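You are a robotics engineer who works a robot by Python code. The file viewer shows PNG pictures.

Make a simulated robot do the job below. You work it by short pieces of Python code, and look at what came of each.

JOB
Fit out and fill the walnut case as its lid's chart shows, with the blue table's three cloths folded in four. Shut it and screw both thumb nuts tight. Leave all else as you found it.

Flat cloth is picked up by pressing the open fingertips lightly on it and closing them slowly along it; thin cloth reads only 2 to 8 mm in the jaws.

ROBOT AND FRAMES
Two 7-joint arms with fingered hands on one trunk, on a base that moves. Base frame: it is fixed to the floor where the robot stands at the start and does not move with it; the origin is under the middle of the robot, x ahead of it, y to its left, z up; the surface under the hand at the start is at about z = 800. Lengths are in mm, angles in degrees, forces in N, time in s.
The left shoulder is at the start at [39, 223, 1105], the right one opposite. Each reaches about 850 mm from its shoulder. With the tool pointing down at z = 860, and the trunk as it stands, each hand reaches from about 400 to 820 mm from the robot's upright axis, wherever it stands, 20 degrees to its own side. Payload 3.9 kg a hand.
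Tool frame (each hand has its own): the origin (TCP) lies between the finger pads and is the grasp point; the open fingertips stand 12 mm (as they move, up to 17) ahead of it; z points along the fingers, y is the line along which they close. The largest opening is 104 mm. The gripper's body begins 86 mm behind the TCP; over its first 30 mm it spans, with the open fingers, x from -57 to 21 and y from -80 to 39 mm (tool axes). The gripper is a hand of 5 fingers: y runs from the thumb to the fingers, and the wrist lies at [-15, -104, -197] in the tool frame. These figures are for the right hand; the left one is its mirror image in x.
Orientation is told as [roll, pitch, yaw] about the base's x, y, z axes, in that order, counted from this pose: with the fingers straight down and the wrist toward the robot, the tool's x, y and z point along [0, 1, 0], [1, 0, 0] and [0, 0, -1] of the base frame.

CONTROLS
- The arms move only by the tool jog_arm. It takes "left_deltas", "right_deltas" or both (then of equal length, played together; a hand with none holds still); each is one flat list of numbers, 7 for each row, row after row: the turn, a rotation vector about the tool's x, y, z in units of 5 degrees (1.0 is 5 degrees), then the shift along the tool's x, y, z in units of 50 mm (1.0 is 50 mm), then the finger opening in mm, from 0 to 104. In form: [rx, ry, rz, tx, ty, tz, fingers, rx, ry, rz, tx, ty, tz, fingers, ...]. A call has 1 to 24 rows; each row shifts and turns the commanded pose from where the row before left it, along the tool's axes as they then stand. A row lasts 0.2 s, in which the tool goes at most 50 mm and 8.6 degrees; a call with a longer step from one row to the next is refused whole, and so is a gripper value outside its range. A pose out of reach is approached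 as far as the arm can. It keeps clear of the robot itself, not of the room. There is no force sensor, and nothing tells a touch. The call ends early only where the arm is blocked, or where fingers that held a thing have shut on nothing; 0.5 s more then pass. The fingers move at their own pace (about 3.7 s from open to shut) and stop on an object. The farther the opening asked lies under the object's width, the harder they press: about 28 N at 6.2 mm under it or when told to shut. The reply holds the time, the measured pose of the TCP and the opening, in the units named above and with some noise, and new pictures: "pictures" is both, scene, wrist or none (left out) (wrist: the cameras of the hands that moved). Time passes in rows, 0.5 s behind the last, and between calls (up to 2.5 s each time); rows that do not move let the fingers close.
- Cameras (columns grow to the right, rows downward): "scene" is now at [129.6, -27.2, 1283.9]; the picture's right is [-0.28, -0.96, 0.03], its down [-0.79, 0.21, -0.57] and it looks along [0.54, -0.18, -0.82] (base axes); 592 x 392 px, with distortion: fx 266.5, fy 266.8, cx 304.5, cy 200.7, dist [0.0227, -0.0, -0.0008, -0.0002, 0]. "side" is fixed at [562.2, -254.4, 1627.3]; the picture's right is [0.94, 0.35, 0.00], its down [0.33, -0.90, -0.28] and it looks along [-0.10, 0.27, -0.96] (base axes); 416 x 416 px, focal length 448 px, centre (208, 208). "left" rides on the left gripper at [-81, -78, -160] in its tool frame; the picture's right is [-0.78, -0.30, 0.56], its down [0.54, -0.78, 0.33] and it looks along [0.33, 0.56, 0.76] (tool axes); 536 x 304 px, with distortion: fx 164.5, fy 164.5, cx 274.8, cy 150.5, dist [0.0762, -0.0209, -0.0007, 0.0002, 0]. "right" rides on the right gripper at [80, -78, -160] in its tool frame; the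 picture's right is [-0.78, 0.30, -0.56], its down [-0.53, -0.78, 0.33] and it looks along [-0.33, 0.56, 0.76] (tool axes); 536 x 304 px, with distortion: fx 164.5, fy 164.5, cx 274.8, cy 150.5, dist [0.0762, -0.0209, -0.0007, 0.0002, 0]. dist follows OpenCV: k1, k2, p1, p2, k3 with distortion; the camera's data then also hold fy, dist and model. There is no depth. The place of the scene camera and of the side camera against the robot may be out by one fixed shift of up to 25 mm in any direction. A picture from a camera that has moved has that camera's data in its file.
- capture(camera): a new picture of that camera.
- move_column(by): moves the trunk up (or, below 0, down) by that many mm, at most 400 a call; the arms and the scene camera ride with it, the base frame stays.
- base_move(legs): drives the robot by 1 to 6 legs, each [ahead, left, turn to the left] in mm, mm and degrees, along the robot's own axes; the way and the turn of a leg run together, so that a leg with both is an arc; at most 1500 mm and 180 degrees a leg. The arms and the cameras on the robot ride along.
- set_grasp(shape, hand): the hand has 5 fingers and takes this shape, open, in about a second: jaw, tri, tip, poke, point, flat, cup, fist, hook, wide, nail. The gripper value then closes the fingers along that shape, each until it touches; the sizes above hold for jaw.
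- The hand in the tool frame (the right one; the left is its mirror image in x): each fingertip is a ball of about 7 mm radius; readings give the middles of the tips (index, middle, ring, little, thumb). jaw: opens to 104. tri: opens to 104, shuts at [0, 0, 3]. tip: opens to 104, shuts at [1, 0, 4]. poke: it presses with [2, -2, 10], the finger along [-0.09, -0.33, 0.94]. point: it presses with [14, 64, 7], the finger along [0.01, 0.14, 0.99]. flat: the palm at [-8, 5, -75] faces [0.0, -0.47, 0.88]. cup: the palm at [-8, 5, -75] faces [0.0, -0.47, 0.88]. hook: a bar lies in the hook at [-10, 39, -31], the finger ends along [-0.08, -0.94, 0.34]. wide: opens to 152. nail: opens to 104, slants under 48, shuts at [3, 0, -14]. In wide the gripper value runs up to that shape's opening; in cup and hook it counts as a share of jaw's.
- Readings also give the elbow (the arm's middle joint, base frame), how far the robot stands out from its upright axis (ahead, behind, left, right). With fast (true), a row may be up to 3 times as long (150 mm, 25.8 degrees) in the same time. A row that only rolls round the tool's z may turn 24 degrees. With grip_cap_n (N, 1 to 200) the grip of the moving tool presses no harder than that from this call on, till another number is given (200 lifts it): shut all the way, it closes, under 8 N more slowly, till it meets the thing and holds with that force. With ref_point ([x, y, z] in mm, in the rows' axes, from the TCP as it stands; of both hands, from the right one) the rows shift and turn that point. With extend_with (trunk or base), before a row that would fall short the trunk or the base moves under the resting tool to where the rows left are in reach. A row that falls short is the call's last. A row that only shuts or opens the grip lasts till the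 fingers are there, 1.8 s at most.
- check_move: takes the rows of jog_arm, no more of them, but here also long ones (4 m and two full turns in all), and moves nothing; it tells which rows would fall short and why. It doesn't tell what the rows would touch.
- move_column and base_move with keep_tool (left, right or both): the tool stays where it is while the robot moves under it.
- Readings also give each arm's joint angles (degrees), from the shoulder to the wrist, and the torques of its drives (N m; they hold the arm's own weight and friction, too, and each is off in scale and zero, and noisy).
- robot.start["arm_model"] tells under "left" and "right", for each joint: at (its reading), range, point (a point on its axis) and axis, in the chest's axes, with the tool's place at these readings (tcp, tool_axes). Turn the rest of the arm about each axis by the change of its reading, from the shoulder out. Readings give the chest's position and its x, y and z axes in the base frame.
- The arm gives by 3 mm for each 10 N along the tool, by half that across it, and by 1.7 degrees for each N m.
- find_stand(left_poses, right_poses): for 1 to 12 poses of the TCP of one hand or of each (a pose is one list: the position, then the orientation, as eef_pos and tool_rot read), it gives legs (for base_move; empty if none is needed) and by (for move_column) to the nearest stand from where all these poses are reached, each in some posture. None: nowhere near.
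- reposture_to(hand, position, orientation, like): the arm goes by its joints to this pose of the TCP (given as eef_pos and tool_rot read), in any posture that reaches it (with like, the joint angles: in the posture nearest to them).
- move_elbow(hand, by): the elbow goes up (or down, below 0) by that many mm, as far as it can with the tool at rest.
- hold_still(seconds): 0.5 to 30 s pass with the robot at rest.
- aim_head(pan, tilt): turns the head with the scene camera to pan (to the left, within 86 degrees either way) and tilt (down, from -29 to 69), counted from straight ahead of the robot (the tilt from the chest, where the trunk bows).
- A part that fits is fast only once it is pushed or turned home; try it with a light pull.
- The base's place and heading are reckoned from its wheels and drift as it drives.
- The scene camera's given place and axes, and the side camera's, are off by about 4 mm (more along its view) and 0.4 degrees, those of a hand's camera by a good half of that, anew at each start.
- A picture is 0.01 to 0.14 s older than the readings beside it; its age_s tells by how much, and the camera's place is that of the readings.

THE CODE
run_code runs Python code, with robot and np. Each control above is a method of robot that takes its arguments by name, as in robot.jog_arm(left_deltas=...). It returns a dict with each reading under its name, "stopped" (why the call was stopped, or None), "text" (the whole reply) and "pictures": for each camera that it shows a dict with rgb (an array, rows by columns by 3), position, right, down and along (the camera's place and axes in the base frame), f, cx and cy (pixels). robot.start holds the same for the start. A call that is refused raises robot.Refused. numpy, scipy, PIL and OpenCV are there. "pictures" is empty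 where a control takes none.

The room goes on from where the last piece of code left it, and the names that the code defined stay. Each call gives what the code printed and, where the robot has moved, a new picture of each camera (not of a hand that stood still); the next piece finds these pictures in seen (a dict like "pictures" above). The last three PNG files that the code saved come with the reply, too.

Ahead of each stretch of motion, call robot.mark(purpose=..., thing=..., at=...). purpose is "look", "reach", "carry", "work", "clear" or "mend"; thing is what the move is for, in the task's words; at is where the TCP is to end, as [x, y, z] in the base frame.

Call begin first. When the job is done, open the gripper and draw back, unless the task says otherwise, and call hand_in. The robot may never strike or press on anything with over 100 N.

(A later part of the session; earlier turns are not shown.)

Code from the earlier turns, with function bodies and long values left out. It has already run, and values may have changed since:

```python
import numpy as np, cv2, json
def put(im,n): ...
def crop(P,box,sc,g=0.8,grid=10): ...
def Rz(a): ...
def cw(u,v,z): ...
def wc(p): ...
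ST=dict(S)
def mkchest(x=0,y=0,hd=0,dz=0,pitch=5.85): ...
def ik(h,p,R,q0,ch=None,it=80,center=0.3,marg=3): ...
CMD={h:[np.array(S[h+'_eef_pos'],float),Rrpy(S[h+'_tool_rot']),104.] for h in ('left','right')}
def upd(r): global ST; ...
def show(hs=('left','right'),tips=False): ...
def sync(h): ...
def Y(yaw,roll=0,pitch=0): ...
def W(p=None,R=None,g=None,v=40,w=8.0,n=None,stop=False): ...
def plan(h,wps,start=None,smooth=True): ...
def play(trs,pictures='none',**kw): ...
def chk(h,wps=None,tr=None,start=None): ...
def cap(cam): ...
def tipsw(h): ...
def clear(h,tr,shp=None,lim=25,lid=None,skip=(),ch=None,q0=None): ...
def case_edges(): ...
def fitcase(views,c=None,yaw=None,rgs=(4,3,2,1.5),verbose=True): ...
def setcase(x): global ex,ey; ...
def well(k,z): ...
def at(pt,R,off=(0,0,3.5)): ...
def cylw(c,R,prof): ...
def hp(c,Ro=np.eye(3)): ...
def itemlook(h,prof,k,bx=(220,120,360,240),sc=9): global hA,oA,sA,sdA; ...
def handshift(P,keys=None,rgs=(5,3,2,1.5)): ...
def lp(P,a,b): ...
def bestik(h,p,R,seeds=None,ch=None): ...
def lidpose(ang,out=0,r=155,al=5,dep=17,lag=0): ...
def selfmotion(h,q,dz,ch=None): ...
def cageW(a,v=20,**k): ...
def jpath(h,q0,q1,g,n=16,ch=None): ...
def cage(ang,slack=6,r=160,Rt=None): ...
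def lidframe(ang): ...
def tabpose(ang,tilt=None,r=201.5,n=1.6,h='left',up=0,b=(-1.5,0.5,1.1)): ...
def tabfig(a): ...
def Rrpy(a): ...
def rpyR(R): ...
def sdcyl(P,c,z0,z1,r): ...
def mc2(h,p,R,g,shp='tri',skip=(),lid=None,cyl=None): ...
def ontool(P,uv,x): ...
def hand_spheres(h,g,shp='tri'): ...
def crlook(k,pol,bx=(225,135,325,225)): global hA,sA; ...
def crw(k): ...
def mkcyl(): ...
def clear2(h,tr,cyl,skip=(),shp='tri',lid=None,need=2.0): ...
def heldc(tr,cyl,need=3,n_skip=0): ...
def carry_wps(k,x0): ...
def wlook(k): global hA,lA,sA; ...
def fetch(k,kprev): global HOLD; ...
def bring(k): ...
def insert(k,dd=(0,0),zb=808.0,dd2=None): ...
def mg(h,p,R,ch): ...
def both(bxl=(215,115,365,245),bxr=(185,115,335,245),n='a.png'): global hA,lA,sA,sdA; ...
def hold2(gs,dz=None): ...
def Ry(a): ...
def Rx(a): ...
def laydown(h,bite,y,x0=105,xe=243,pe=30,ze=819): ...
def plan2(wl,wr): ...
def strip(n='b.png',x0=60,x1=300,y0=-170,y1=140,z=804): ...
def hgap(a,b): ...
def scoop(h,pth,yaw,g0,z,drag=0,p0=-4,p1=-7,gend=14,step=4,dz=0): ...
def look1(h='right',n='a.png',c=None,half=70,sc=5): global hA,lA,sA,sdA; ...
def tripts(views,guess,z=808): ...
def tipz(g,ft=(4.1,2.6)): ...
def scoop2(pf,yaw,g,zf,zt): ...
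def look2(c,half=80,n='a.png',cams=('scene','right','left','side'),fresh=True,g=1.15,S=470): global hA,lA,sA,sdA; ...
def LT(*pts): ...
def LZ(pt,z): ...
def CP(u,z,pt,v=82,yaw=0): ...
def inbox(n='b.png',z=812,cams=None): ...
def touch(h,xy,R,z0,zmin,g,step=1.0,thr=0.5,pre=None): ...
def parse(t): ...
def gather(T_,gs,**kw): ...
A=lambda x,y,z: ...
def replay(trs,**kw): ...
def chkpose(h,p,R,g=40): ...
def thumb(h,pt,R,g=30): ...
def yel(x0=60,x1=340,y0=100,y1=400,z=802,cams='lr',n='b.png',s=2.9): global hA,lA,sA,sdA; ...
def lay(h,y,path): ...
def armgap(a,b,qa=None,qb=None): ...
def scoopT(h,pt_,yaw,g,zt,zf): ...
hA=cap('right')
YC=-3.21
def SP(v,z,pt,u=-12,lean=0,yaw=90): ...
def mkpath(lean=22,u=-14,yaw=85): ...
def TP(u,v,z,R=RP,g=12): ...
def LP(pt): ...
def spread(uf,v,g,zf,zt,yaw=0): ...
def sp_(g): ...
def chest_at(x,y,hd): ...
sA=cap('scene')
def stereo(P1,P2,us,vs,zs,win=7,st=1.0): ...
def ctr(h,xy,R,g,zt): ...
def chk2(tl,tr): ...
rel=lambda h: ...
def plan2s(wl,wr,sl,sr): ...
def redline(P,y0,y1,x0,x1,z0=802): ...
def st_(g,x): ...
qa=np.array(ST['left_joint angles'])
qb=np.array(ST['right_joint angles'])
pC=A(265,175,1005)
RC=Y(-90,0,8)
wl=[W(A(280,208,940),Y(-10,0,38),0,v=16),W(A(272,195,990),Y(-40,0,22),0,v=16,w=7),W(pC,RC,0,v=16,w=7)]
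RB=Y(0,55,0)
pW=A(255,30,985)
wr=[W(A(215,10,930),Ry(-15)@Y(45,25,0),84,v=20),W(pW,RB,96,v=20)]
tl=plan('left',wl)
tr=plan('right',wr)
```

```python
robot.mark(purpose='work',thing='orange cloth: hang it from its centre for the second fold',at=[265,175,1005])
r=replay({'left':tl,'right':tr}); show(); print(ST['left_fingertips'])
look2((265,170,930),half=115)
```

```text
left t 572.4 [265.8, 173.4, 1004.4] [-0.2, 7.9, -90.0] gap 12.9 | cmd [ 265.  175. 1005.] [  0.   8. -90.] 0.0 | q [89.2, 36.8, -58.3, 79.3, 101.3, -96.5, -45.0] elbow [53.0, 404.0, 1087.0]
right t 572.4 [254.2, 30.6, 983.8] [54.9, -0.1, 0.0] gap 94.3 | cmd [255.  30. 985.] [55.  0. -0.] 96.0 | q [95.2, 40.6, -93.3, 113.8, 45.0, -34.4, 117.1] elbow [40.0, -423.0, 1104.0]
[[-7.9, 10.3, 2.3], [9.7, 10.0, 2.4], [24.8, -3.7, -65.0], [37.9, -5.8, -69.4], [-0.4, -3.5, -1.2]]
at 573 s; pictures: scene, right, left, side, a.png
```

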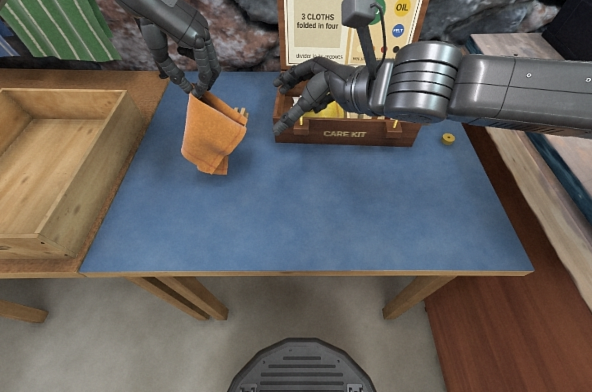

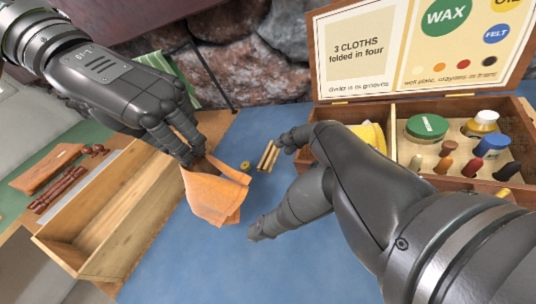

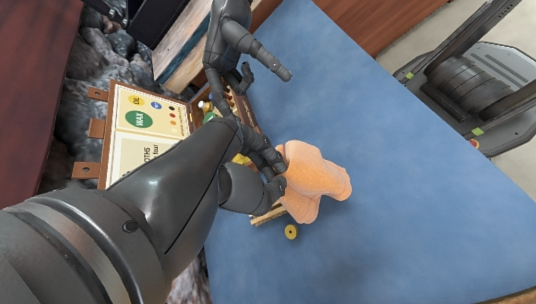

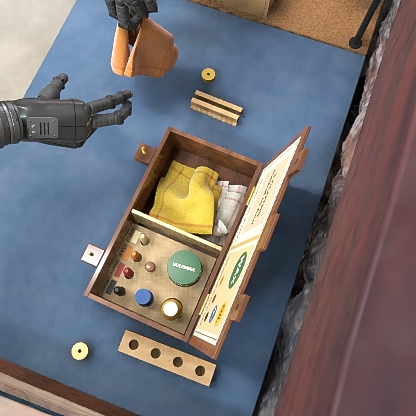

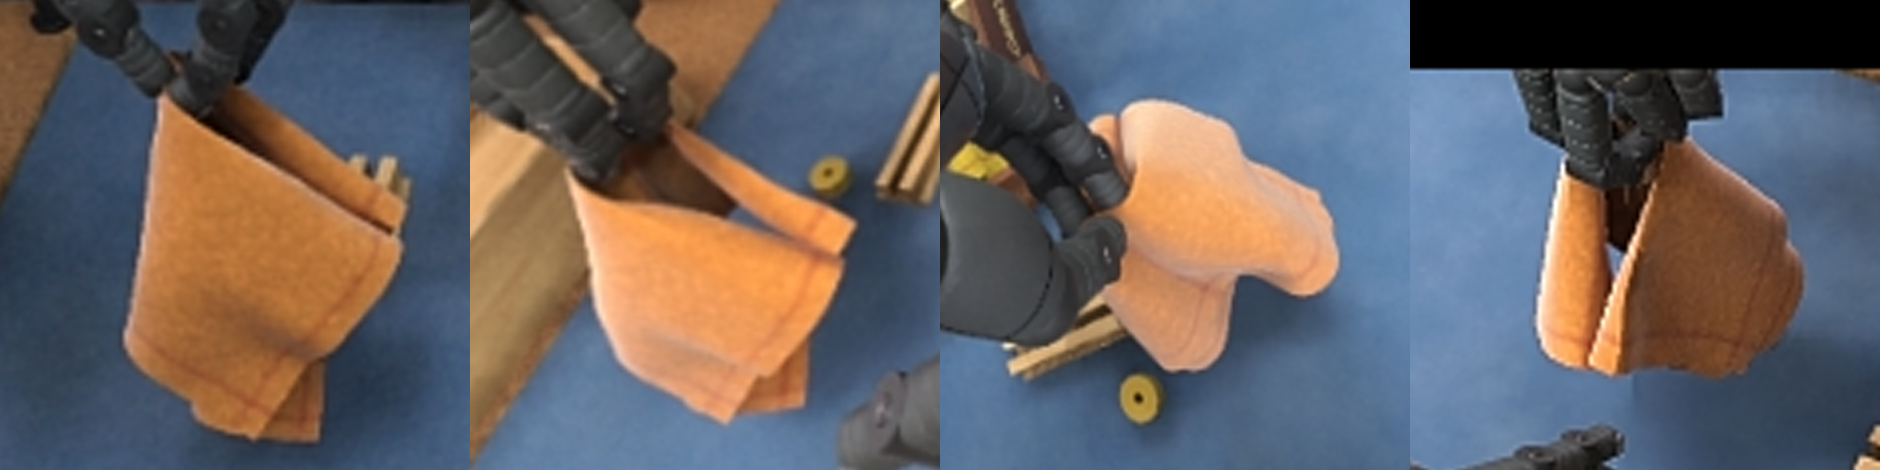

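```python
print('near tube end',LT((400,238),(843,259),(1587,365)))
print('far tube end',LT((405,205),(857,222),(1598,370)))
print('near tube start',LT((163,93),(568,170),(1563,160)))
print('far tube start',LT((670,120),(1668,140)))
print('near corner A',LT((257,440),(725,421)),'B',LT((319,440),(805,405)))
def curve(P1pts,P2pts):
    c2=np.array(P2pts,float); c2=np.vstack([np.linspace(a,b,15) for a,b in zip(c2[:-1],c2[1:])])
    for q in P1pts:
        best=min((LT(q,tuple(c)) for c in c2),key=lambda o:o[1]); print('  ',q,best[0].round(1),round(best[1],2))
print('near tube'); curve([(620,200),(680,208),(740,222),(790,240)],[(1563,160),(1585,185),(1603,200),(1606,250),(1606,290),(1595,330),(1587,365)])
print('far tube'); curve([(720,150),(770,180),(820,205)],[(1668,140),(1657,180),(1645,225),(1632,270),(1622,320),(1615,372)])
look2((265,135,965),half=65,fresh=False)
```

```text
near tube end (array([265.8,  99. , 927.1]), np.float64(0.8910004092267485))
far tube end (array([276.7,  94. , 936.9]), np.float64(1.6445315493996304))
near tube start (array([ 248.5,  160.3, 1005.9]), np.float64(9.089498179787356))
far tube start (array([286.5, 170.3, 987.8]), np.float64(5.484031451524508))
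near corner A (array([205.4, 168.4, 862.1]), np.float64(0.15274480855208594)) B (array([225.2, 148.2, 837.1]), np.float64(0.6344428939009674))
near tube
   (620, 200) [247.5 151.8 990.5] 0.06
   (680, 208) [259.2 151.9 966. ] 0.17
   (740, 222) [264.3 135.4 949.6] 0.11
   (790, 240) [265.4 118.7 936.9] 0.09
far tube
   (720, 150) [282.8 140.5 973.7] 0.08
   (770, 180) [280.7 124.2 957.5] 0.19
   (820, 205) [280.5 108.5 941.5] 0.01
at 573 s; pictures: a.png
```

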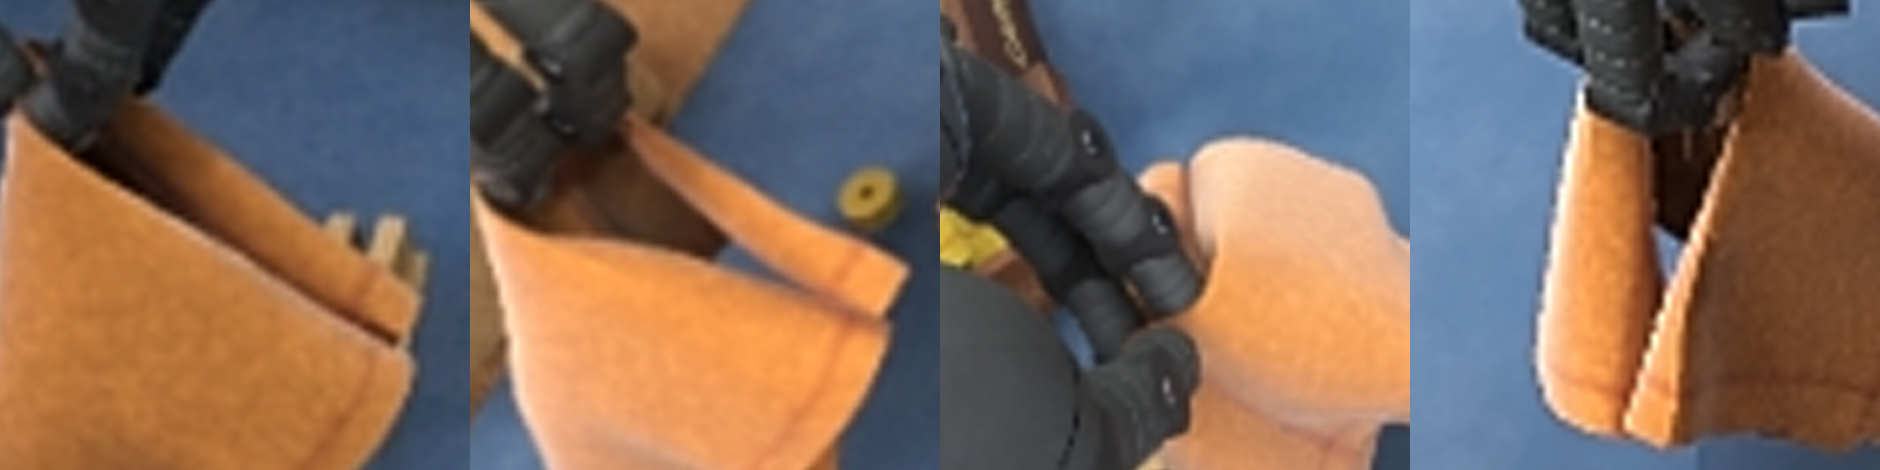

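```python
RB=Y(0,50,0); zB=RB[:,2]; pB=A(269,138,968)+19*zB; print(pB)
tr=plan('right',[W(pB-48*zB,RB,92,v=25),W(pB-15*zB,RB,90,v=14),W(pB,RB,90,v=8)]); clear('right',tr)
qa=np.array(ST['left_joint angles']); qb=np.array(ST['right_joint angles'])
g_=[armgap(CMD['left'],t,qa,qb) for t in tr]+[armgap(CMD['left'],(pB,RB,g),qa,qb) for g in (50,20,4)]; print(g_); assert min(g[0] for g in g_)>8 and 'every row' in chk('right',tr=tr)
robot.mark(purpose='reach',thing='orange cloth: both halves of the crease at mid-length',at=[float(x) for x in pB.round()])
r=play({'right':tr}); print(tipsw('right')[[0,1,4]].round(1))
look2((268,150,960),half=75)
```

```text
[269.  152.6 955.8]
ik err 0.0 margin 31 end q [ 94.  17. -94.  99.  40. -43. 122.] {}
[(94, 'finger', 'finger'), (79, 'finger', 'finger'), (61, 'curled', 'finger'), (46, 'curled', 'finger'), (39, 'curled', 'finger'), (36, 'curled', 'finger'), (35, 'curled', 'finger'), (31, 'finger', 'palm'), (29, 'finger', 'palm'), (28, 'finger', 'palm'), (28, 'finger', 'palm'), (27, 'finger', 'finger'), (24, 'finger', 'finger')]
[[319.7 162.  959.6]
 [321.1 150.2 945.9]
 [215.2 154.4 952.7]]
at 576 s; pictures: scene, right, side, a.png
```

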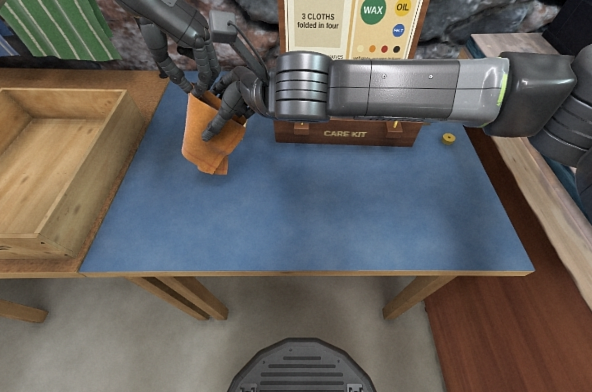

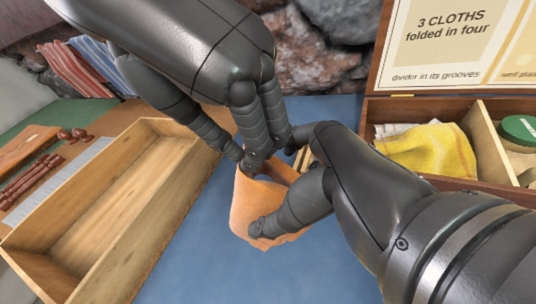

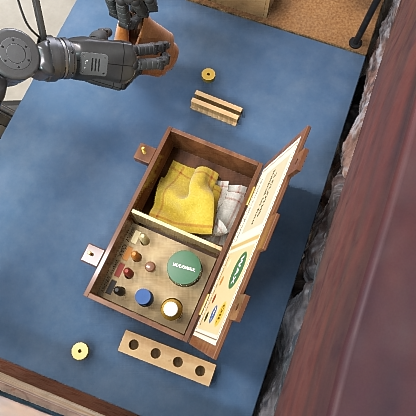

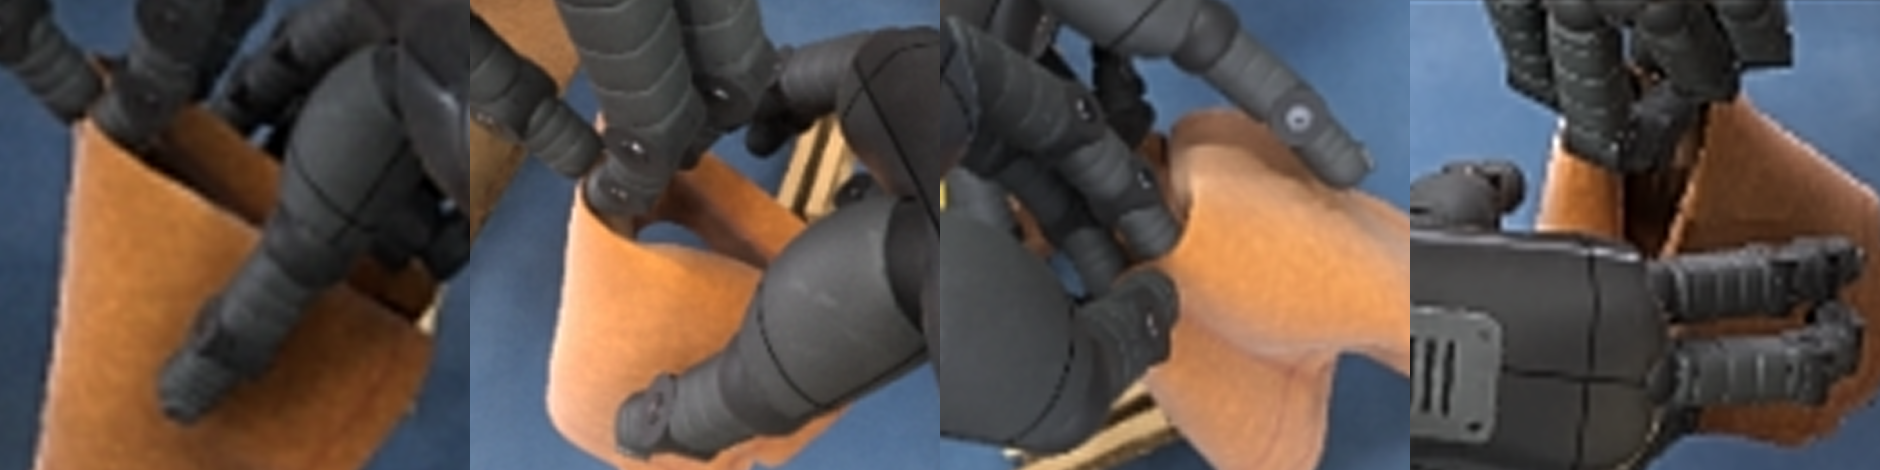

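```python
robot.mark(purpose='work',thing='orange cloth: pinch its two halves together',at=[float(x) for x in pB.round()])
r=replay({'right':[(pB,RB,float(g)) for g in np.linspace(85,30,12)]},grip_cap_n=9); print(ST['right_finger_gap'],ST['left_fingertips'])
look2((268,150,960),half=75)
```

```text
23.8 [[-7.9, 10.3, 2.3], [9.7, 10.0, 2.4], [24.8, -3.7, -65.0], [37.9, -5.8, -69.4], [-0.4, -3.5, -1.2]]
at 581 s; pictures: scene, right, side, a.png
```

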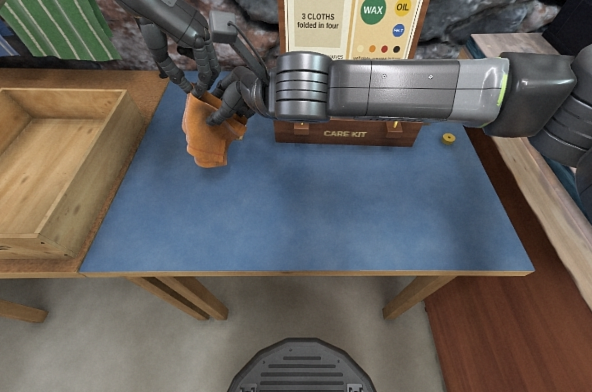

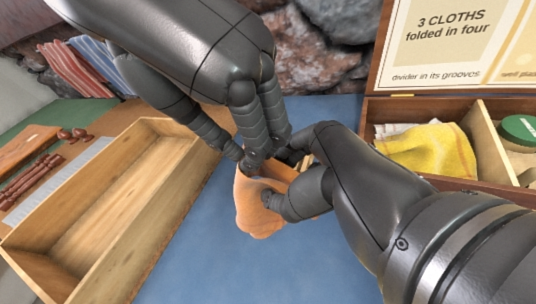

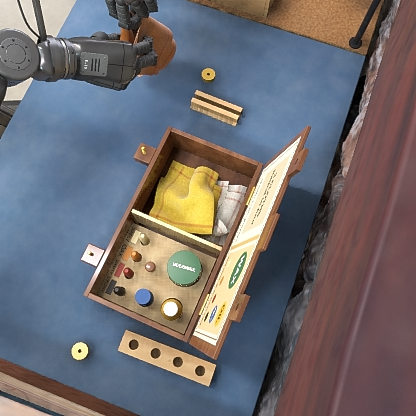

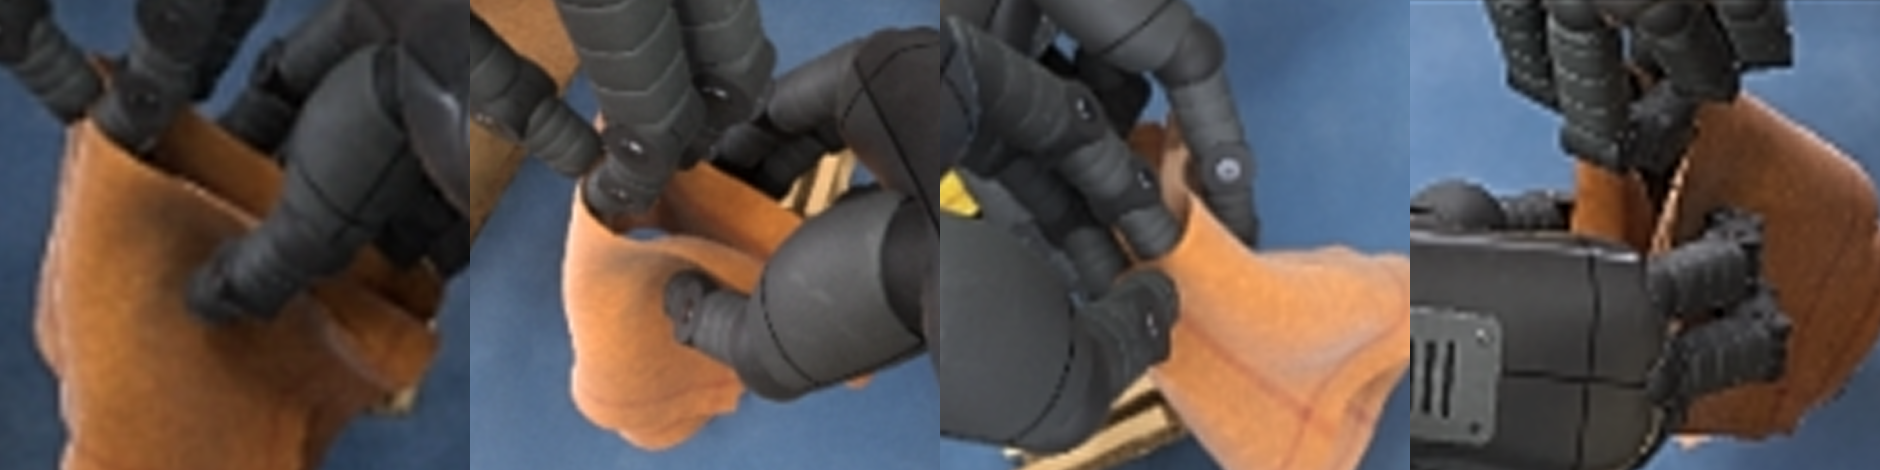

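```python
r=replay({'right':[(pB,RB,float(g)) for g in (19,14,9,4,0,0)]},grip_cap_n=9); print(ST['right_finger_gap'],ST['right_fingertips'],ST['left_fingertips'])
look2((268,150,960),half=75)
```

```text
12.3 [[8.4, 9.7, 2.6], [-8.9, 10.2, 2.2], [-24.9, -3.2, -64.7], [-37.0, -4.7, -69.6], [1.9, -5.9, 0.2]] [[-7.9, 10.3, 2.3], [9.7, 10.0, 2.4], [24.8, -3.7, -65.0], [37.9, -5.8, -69.4], [-0.4, -3.5, -1.2]]
at 583 s; pictures: scene, right, side, a.png
```

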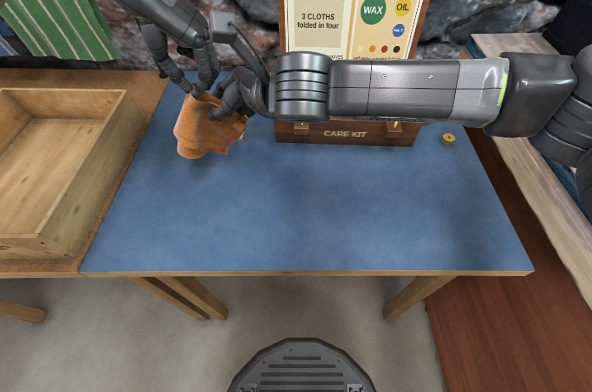

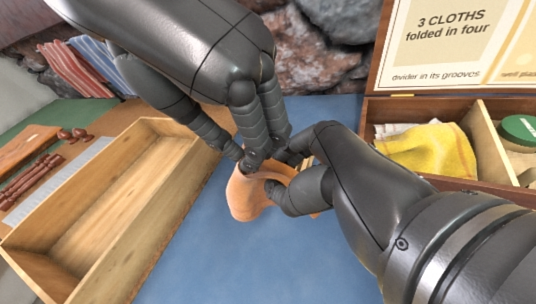

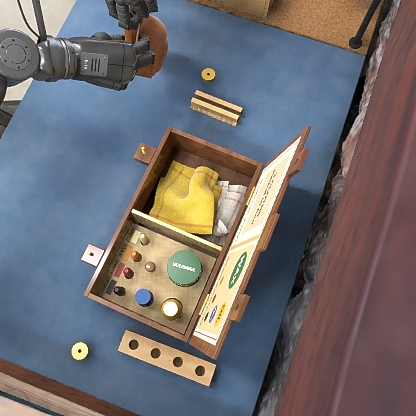

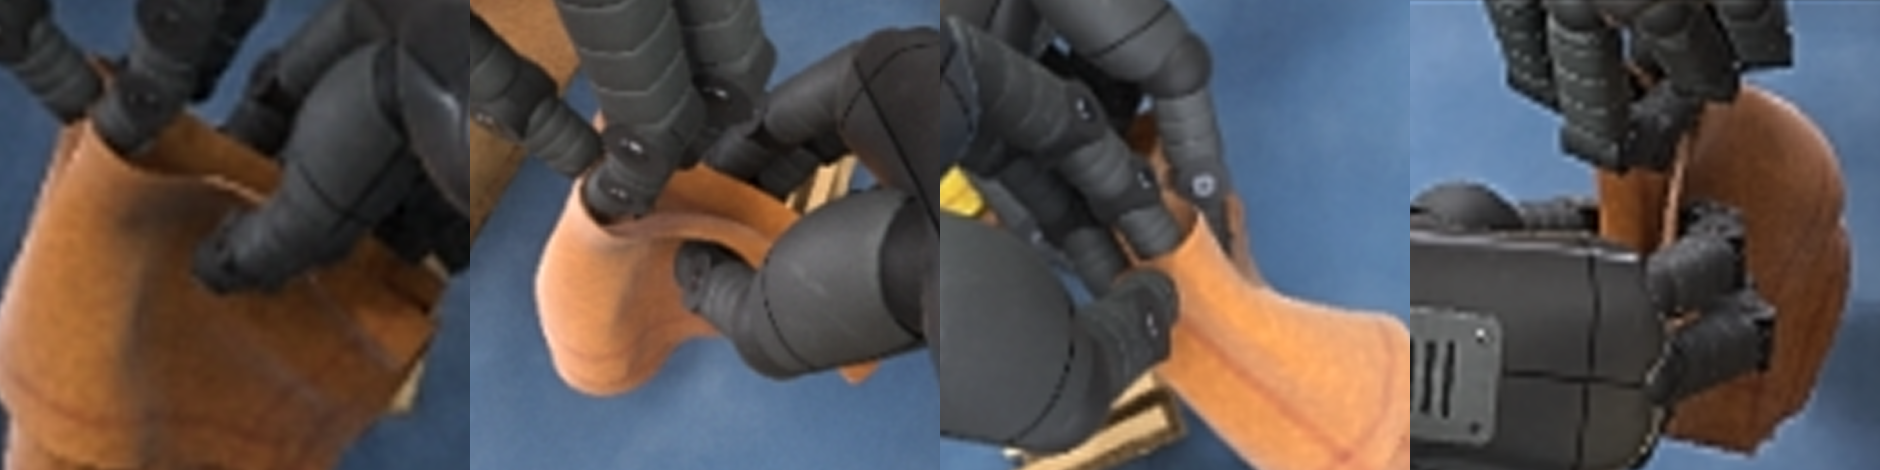

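```python
pa=CMD['left'][0].copy(); Ra=CMD['left'][1]; za=Ra[:,2]; ya=Ra[:,1]
t1=[(pa-ya*d-za*e,Ra,float(g)) for d,e,g in ((0,0,6),(1,0,12),(3,1,17),(5,5,21),(6,14,24))]
t2=plan('left',[W(pa-8*ya-42*za,Ra,26,v=18),W(A(275,300,1045),Y(-65,0,0),28,v=35)],start=t1[-1]); tl=t1+t2
pH=A(275,120,975); RH=Y(0,0,0)
tr=[tuple(CMD['right'])]*8+plan('right',[W(pH,RH,0,v=20,w=7)])
qa=np.array(ST['left_joint angles']); qb=np.array(ST['right_joint angles'])
n=max(len(tl),len(tr)); g_=[armgap(tl[min(i,len(tl)-1)],tr[min(i,len(tr)-1)],qa,qb)[0] for i in range(n)]; print(len(tl),len(tr),g_)
clear('left',tl); clear('right',tr); a_=chk2(tl,tr); print(a_[:200]); assert min(g_)>12 and 'every row' in a_
robot.mark(purpose='clear',thing='orange cloth: left hand lets go',at=[275,300,1045])
r=replay({'left':tl[:8]})
robot.mark(purpose='carry',thing='orange cloth folded in four',at=[275,120,975])
r=replay({'left':tl[8:],'right':tr[8:]}); print(ST['left_fingertips'],ST['right_fingertips'])
look2((275,120,925),half=110)
```

```text
12 17 [22, 21, 21, 25, 30, 35, 42, 59, 78, 100, 124, 129, 115, 101, 88, 77, 73]
ik err 0.0 margin 25 end q [112.  58. -89.  78. 121. -78. -42.] {}
ik err 0.0 margin 21 end q [111.  -2. -97.  79.  69. -81.  84.] {}
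every row is in reach
left fingertips at the last pose, as now bent (base frame): [[273.0, 287.0, 1042.0], [288.0, 294.0, 1042.0], [297.0, 313.0, 1109.0], [307.0, 319.0, 1114.0], [273.0, 301.0, 1045.0
[[-8.3, 21.2, 4.5], [7.9, 21.1, 4.2], [24.6, -6.7, -54.5], [36.7, -8.3, -62.3], [0.9, -22.0, 3.1]] [[8.4, 9.7, 2.6], [-8.9, 10.2, 3.0], [-24.9, -3.2, -64.7], [-37.0, -4.7, -69.6], [1.9, -5.9, 0.2]]
at 588 s; pictures: scene, right, left, side, a.png
```

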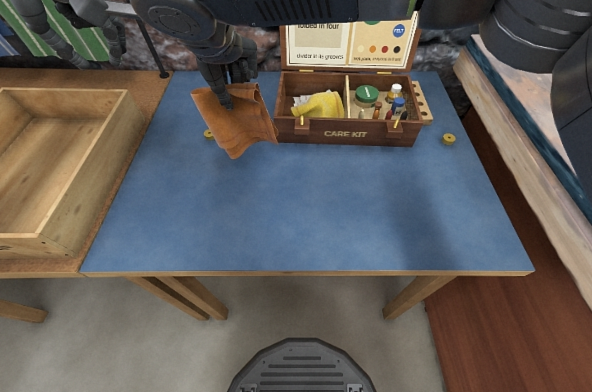

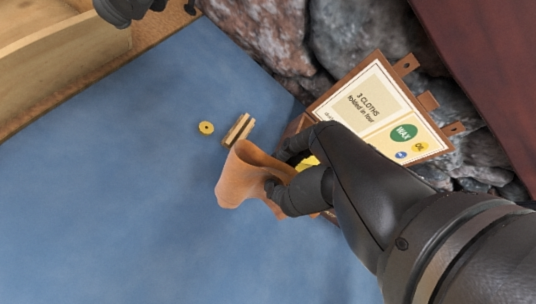

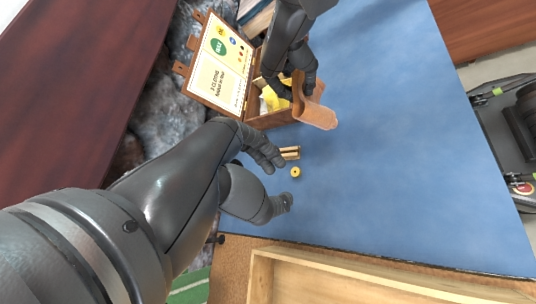

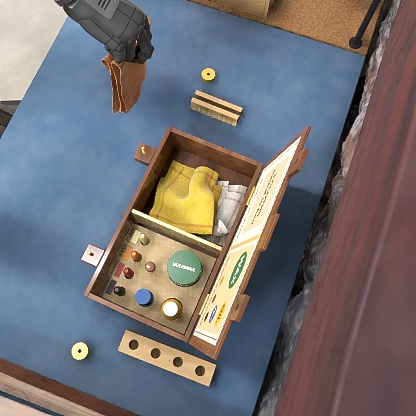

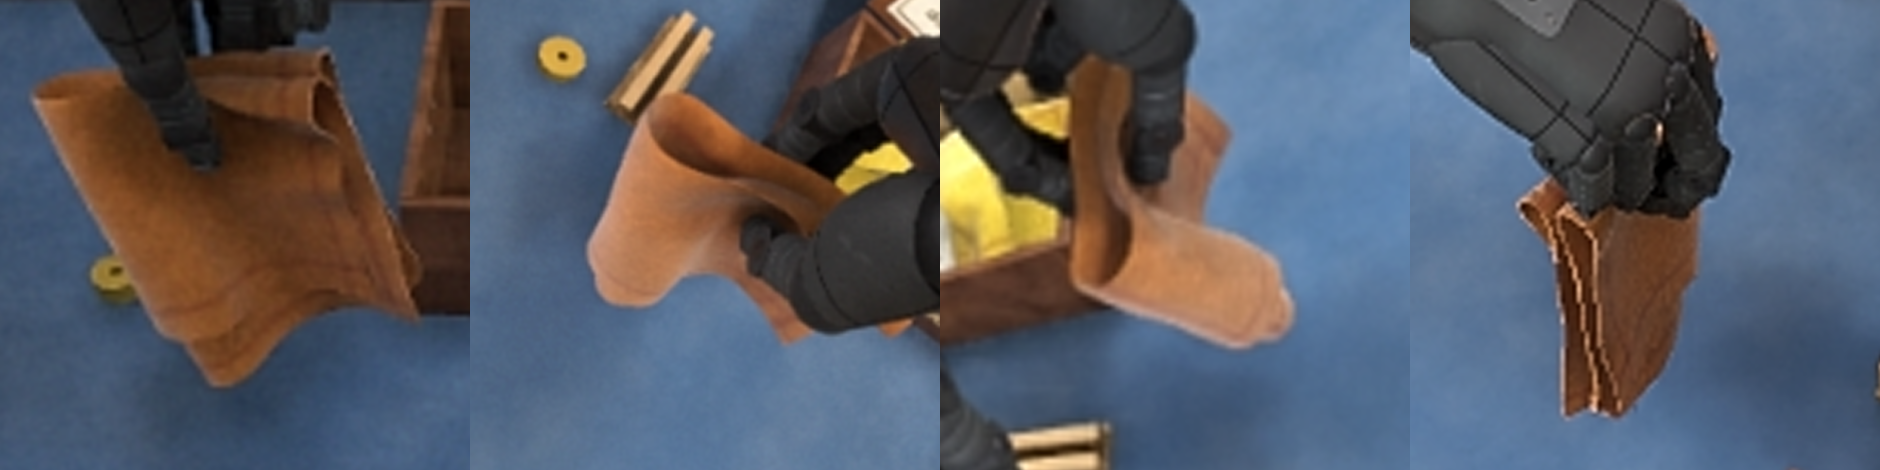

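```python
sd=[np.array([63.,46,-64,112,40,-80,59]),np.array([89,37,-58,79,101,-96,-45.]),np.array([80,30,-85,90,60,-60,60.]),np.array([76,0,-90,94,24,-75,73.])]
def mgs(h,p,R,ch):
    q,e,m=bestik(h,np.array(p,float),R,seeds=sd,ch=ch); return round(m) if e<1 else -round(e)
for bx in (-200,-160,-120,-80,-40):
    ch=mkchest(bx,0,0)
    lid=[mgs('left',*tabpose(a)[:2],ch) for a in (102,80,60,40,20,3)]
    yl=[mgs('left',cw(42,36,845),Y(YC+yw,0,-15),ch) for yw in (-10,10)]
    li=[mgs('right',*SP(v,z,pt,u=0,lean=0,yaw=90),ch) for v,z,pt in ((230,950,-15),(118,902,-33),(40,865,-20))]
    nut=[mgs('left',A(379,223,812),Y(-45),ch),mgs('right',A(361,-359,812),Y(45),ch)]+[mgs('left',cw(-110.5,100,900),Y(yw),ch) for yw in (20,-45,-110)]+[mgs('right',cw(-110.5,-100,900),Y(yw),ch) for yw in (110,45,-20)]
    print(bx,'lid',lid,'yellow',yl,'layin',li,'nuts',nut)
```

```text
-200 lid [-132, -68, -2, 25, 29, 30] yellow [24, 15] layin [-28, 22, 26] nuts [60, 58, 31, 49, 37, 30, 43, 30]
-160 lid [-96, -25, 22, 30, 34, 34] yellow [29, 20] layin [21, 40, 44] nuts [49, 57, 31, 41, 42, 33, 34, 24]
-120 lid [-54, 16, 28, 34, 37, 37] yellow [32, 23] layin [30, 44, 49] nuts [39, 47, 31, 32, 47, 37, 25, 15]
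-80 lid [-30, 25, 32, 37, 39, 39] yellow [34, 25] layin [35, 50, 51] nuts [30, 39, 29, 24, 48, 40, 16, 7]
-40 lid [20, 29, 35, 38, 39, 38] yellow [35, 25] layin [40, 52, 51] nuts [22, 32, 23, 16, 39, 32, 8, -17]
at 588 s; pictures: none, as the robot has not moved
```

```python
for bx in (-130,-110):
    ch=mkchest(bx,0,0)
    for tl_ in (35,45,55,65): print(bx,tl_,[mgs('left',*tabpose(a,tilt=5+(tl_-5)*a/102)[:2],ch) for a in (102,90,75,60,40,20,3)])
sA=cap('scene'); sdA=cap('side'); print(fitcase([sA]),fitcase([sdA]))
inbox('c.png',z=840,cams=(sdA,sA))
```

```text
-130 35 [-15, 17, 25, 30, 35, 37, 37]
-130 45 [18, 24, 29, 33, 36, 37, 37]
-130 55 [25, 29, 32, 35, 37, 38, 37]
-130 65 [29, 32, 35, 37, 38, 38, 37]
-110 35 [13, 22, 28, 32, 36, 38, 38]
-110 45 [23, 27, 31, 35, 37, 38, 38]
-110 55 [28, 31, 34, 36, 38, 39, 38]
-110 65 [31, 33, 36, 38, 39, 39, 38]
case [444.03, -109.42, -2.97] [60] px 0.24
case [444.78, -111.92, -3.28] [103] px 0.28
[ 444.  -109.4   -3. ] [ 444.8 -111.9   -3.3]
at 588 s; pictures: c.png
```

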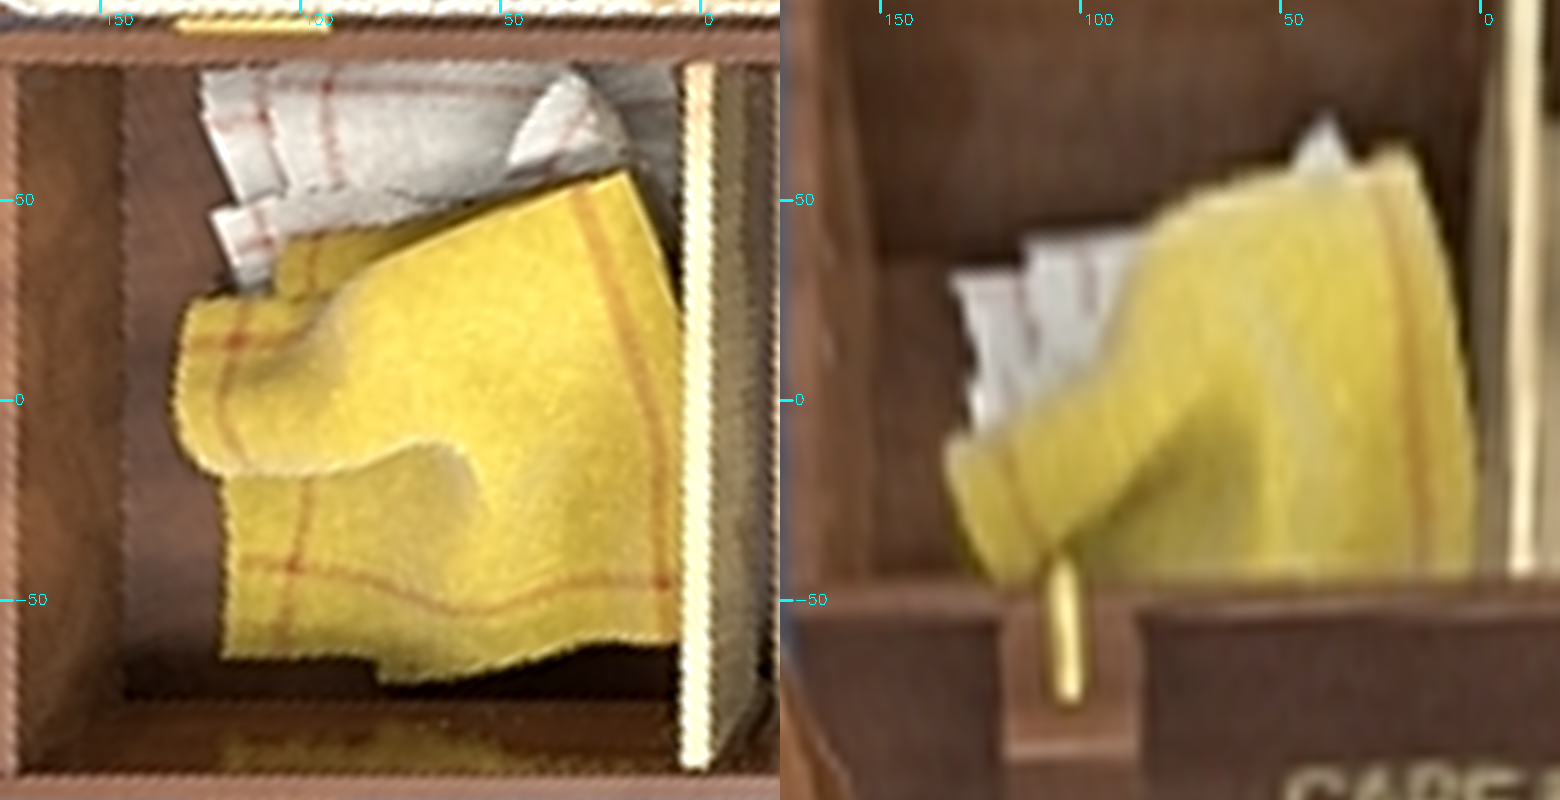

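```python
qa=np.array(ST['left_joint angles']); qb=np.array(ST['right_joint angles'])
tr=plan('right',[W(A(235,-90,985),Y(15,0,0),0,v=38),W(A(200,-300,995),Y(30,0,0),0,v=38)])
tl=plan('left',[W(A(290,200,1020),Y(-40,0,-3),30,v=26),W(A(320,50,975),Y(-10,0,-6),32,v=26)])
n=max(len(tl),len(tr)); g_=[armgap(tl[min(i,len(tl)-1)],tr[min(i,len(tr)-1)],qa,qb)[0] for i in range(n)]; print(len(tl),len(tr),g_)
clear('left',tl); clear('right',tr); a_=chk2(tl,tr); print(a_[:60]); assert min(g_)>30 and 'every row' in a_
clear('left',[(tl[-1][0]+[d,0,0],tl[-1][1],32) for d in (60,125)],lim=60); clear('right',[(tr[-1][0]+[d,0,0],tr[-1][1],4) for d in (60,125)],lim=60)
robot.mark(purpose='reach',thing='yellow cloth: its centre, to refold it',at=[485,-82,848])
r=replay({'left':tl,'right':tr})
r=upd(robot.base_move(legs=[[125,0,0]])); print(r['stopped'],ST['robot x, y, heading']); sync('left'); sync('right'); CMD['right'][2]=0.; CMD['left'][2]=32.
show(); print(ST['right_fingertips'])
sA=cap('scene'); sdA=cap('side'); lA=cap('left'); hA=cap('right'); print(fitcase([sA]),fitcase([sdA]),fitcase([lA]),fitcase([hA]))
```

```text
12 13 [82, 104, 107, 109, 114, 121, 131, 143, 156, 170, 189, 217, 230]
ik err 0.0 margin 28 end q [ 93.  27. -76.  98.  52. -80.  59.] {}
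ik err 0.0 margin 23 end q [116.  76. -98. 114.  94. -63.   9.] {}
every row is in reach
left fingertips at the last pose, as n
ik err 0.0 margin 37 end q [ 92.  14. -72.  61.  53. -68.  37.] {}
ik err 0.0 margin 43 end q [ 114.   57. -102.   85.  102.  -58.   -3.] {}
None [-127.6, -1.7, -0.5]
left t 594.0 [448.3, 46.7, 975.1] [0.2, -6.0, -10.3] gap 31.9 | cmd [448.3  46.7 975.1] [  0.2  -6.  -10.3] 32.0 | q [88.5, 26.7, -70.3, 98.3, 49.2, -83.5, 56.1] elbow [210.0, 350.0, 1074.0]
right t 594.0 [326.4, -302.2, 993.4] [0.2, 0.1, 30.0] gap 12.1 | cmd [ 326.4 -302.2  993.4] [ 0.2  0.1 30. ] 0.0 | q [116.7, 75.9, -97.4, 114.7, 94.1, -63.1, 10.1] elbow [-1.0, -538.0, 1139.0]
[[8.4, 9.7, 2.6], [-8.9, 10.2, 3.0], [-24.9, -3.2, -64.7], [-37.0, -4.7, -69.6], [1.9, -5.9, 0.2]]
case [444.29, -109.92, -3.07] [62] px 0.24
case [444.88, -110.57, -3.21] [84] px 0.22
case [447.11, -109.29, -2.76] [31] px 0.19
case [444.97, -110.48, -3.14] [44] px 0.20
[ 444.3 -109.9   -3.1] [ 444.9 -110.6   -3.2] [ 447.1 -109.3   -2.8] [ 445.  -110.5   -3.1]
at 595 s; pictures: scene, right, left, side
```

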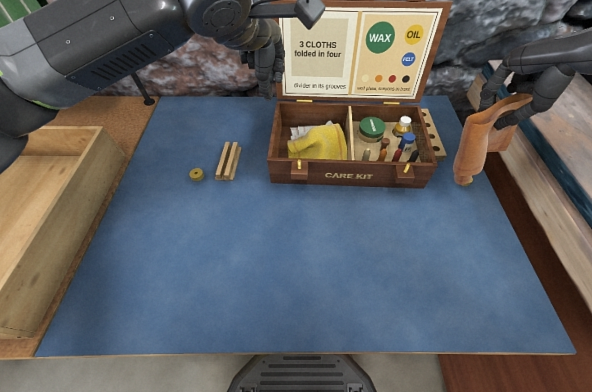

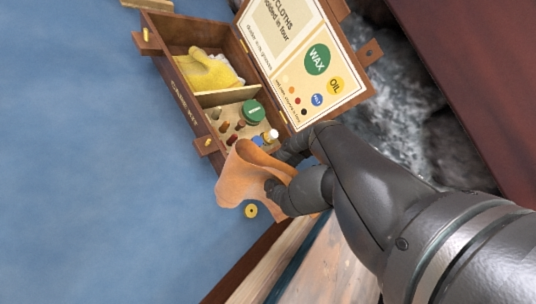

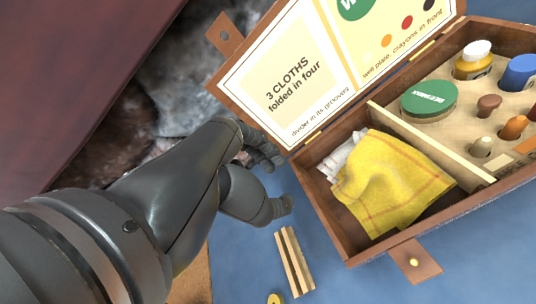

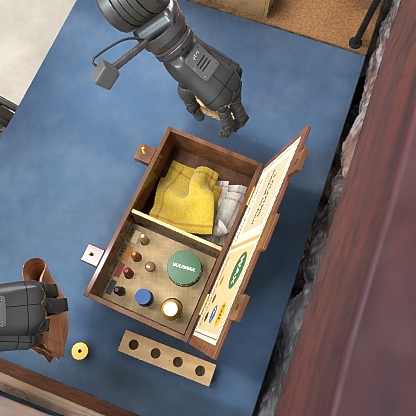

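```python
setcase(np.array([444.8,-110.2,-3.15])); YC=-3.15
look2(cw(45,40,842),half=55,fresh=False)
for pt in (0,-8,-15,-25):
    for yw in (0,15):
        R=Y(YC+yw,0,pt); print(pt,yw,mc2('left',cw(41,29,847),R,30)[:3])
```

```text
0 0 [(-0.7, 'back', 'finger'), (6.5, 'lid', 'finger'), (13.2, 'div', 'finger')]
0 15 [(-2.0, 'back', 'finger'), (5.2, 'lid', 'finger'), (14.0, 'div', 'thumb')]
-8 0 [(3.4, 'back', 'finger'), (13.7, 'lid', 'finger'), (13.8, 'div', 'finger')]
-8 15 [(2.0, 'back', 'finger'), (12.2, 'div', 'thumb'), (12.2, 'lid', 'finger')]
-15 0 [(7.2, 'back', 'finger'), (13.8, 'div', 'finger'), (17.9, 'lid', 'finger')]
-15 15 [(5.7, 'back', 'finger'), (10.8, 'div', 'thumb'), (16.3, 'lid', 'finger')]
-25 0 [(11.9, 'back', 'finger'), (14.0, 'div', 'finger'), (22.5, 'lid', 'finger')]
-25 15 [(6.1, 'div', 'thumb'), (10.2, 'back', 'finger'), (20.8, 'lid', 'finger')]
at 595 s; pictures: a.png
```

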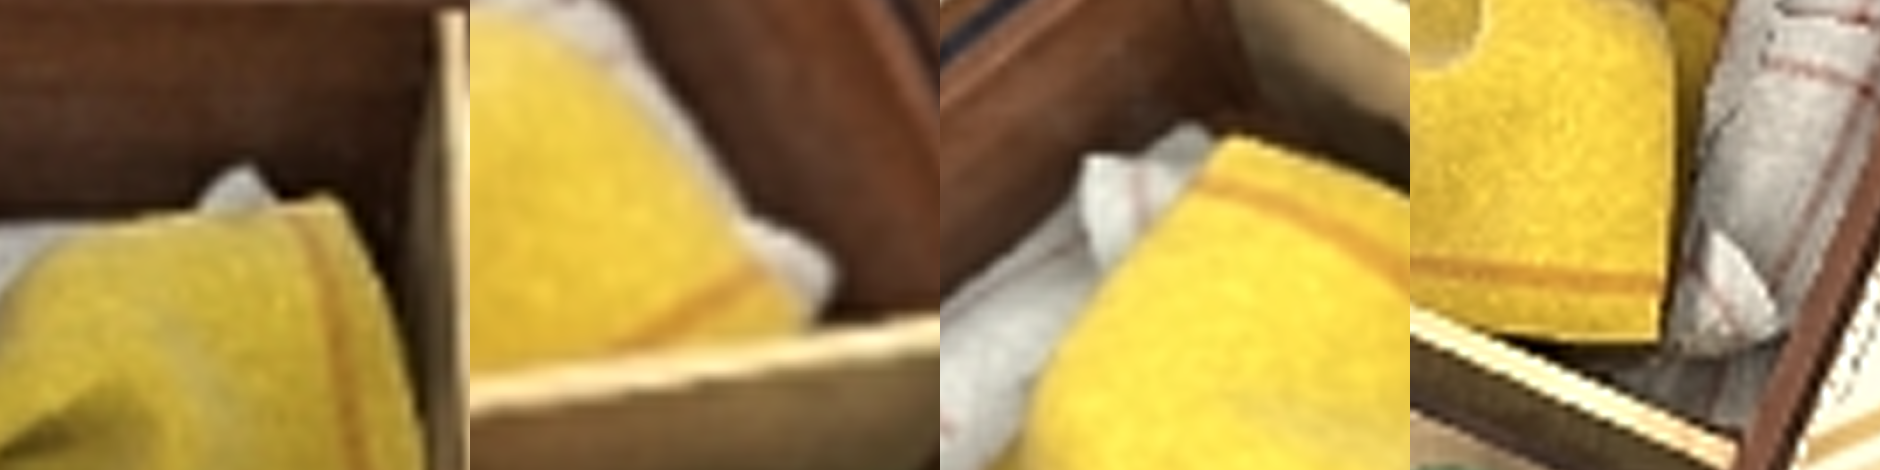

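```python
for nm,pts in (('centre line end',[(298,218),(765,268),(1197,180),(1663,282)]),('fold corner',[(335,200),(1228,137),(1657,342)]),('grey peak1',[(1085,157),(1712,230)]),('grey peak2',[(248,165),(835,275),(1195,125),(1778,315)])):
    p,e=LT(*pts); print(nm,wc(p).round(1),round(e,1))
def curve2(P1pts,P2pts):
    c2=np.array(P2pts,float); c2=np.vstack([np.linspace(a,b,15) for a,b in zip(c2[:-1],c2[1:])])
    for q in P1pts:
        best=min((LT(q,tuple(c)) for c in c2),key=lambda o:o[1]); print('  ',q,wc(best[0]).round(1),round(best[1],2))
print('centre line'); curve2([(1240,190),(1300,215),(1360,250),(1405,280)],[(1663,282),(1560,276),(1480,272),(1412,265)])
print('far edge'); curve2([(1160,218),(1120,270),(1080,325),(1045,372)],[(1657,342),(1665,282),(1672,200),(1675,130),(1672,60),(1660,20)])
```

```text
centre line end [ 52.5  29.5 842.8] 1.5
fold corner [ 57.5  18.5 840.7] 0.6
grey peak1 [ 60.5  43.2 860.1] 0.3
grey peak2 [ 73.5  28.8 836.6] 7.2
centre line
   (1240, 190) [ 42.6  26.7 845.9] 0.14
   (1300, 215) [ 32.5  23.2 843.8] 0.13
   (1360, 250) [ 22.   20.5 839.8] 0.02
   (1405, 280) [ 14.1  18.7 835.9] 0.11
far edge
   (1160, 218) [ 51.3  38.9 839.6] 0.08
   (1120, 270) [ 46.8  51.7 840.2] 0.05
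   (1080, 325) [ 42.   64.5 839.6] 0.05
   (1045, 372) [ 36.7  76.  842.1] 0.04
at 595 s; pictures: none, as the robot has not moved
```

```python
look2(cw(5,105,828),half=62,fresh=False)
for v in (100,106,112):
  for roll in (0,12,20):
    R=Rz(YC)@Y(0,roll,-3); print(v,roll,mc2('left',cw(0,v,829),R,54)[:3])
```

```text
100 0 [(2.6, 'lwall', 'curled'), (28.0, 'front', 'thumb'), (30.5, 'back', 'finger')]
100 12 [(11.8, 'lwall', 'curled'), (27.8, 'front', 'thumb'), (30.4, 'back', 'finger')]
100 20 [(19.6, 'lwall', 'curled'), (27.6, 'front', 'thumb'), (30.2, 'back', 'finger')]
106 0 [(-3.4, 'lwall', 'curled'), (28.0, 'front', 'thumb'), (30.5, 'back', 'finger')]
106 12 [(5.9, 'lwall', 'curled'), (27.8, 'front', 'thumb'), (30.4, 'back', 'finger')]
106 20 [(13.9, 'lwall', 'curled'), (27.6, 'front', 'thumb'), (30.2, 'back', 'finger')]
112 0 [(-9.4, 'lwall', 'curled'), (28.0, 'front', 'thumb'), (30.5, 'back', 'finger')]
112 12 [(0.2, 'lwall', 'curled'), (27.8, 'front', 'thumb'), (30.4, 'back', 'finger')]
112 20 [(8.4, 'lwall', 'curled'), (27.6, 'front', 'thumb'), (30.2, 'back', 'finger')]
at 595 s; pictures: a.png
```

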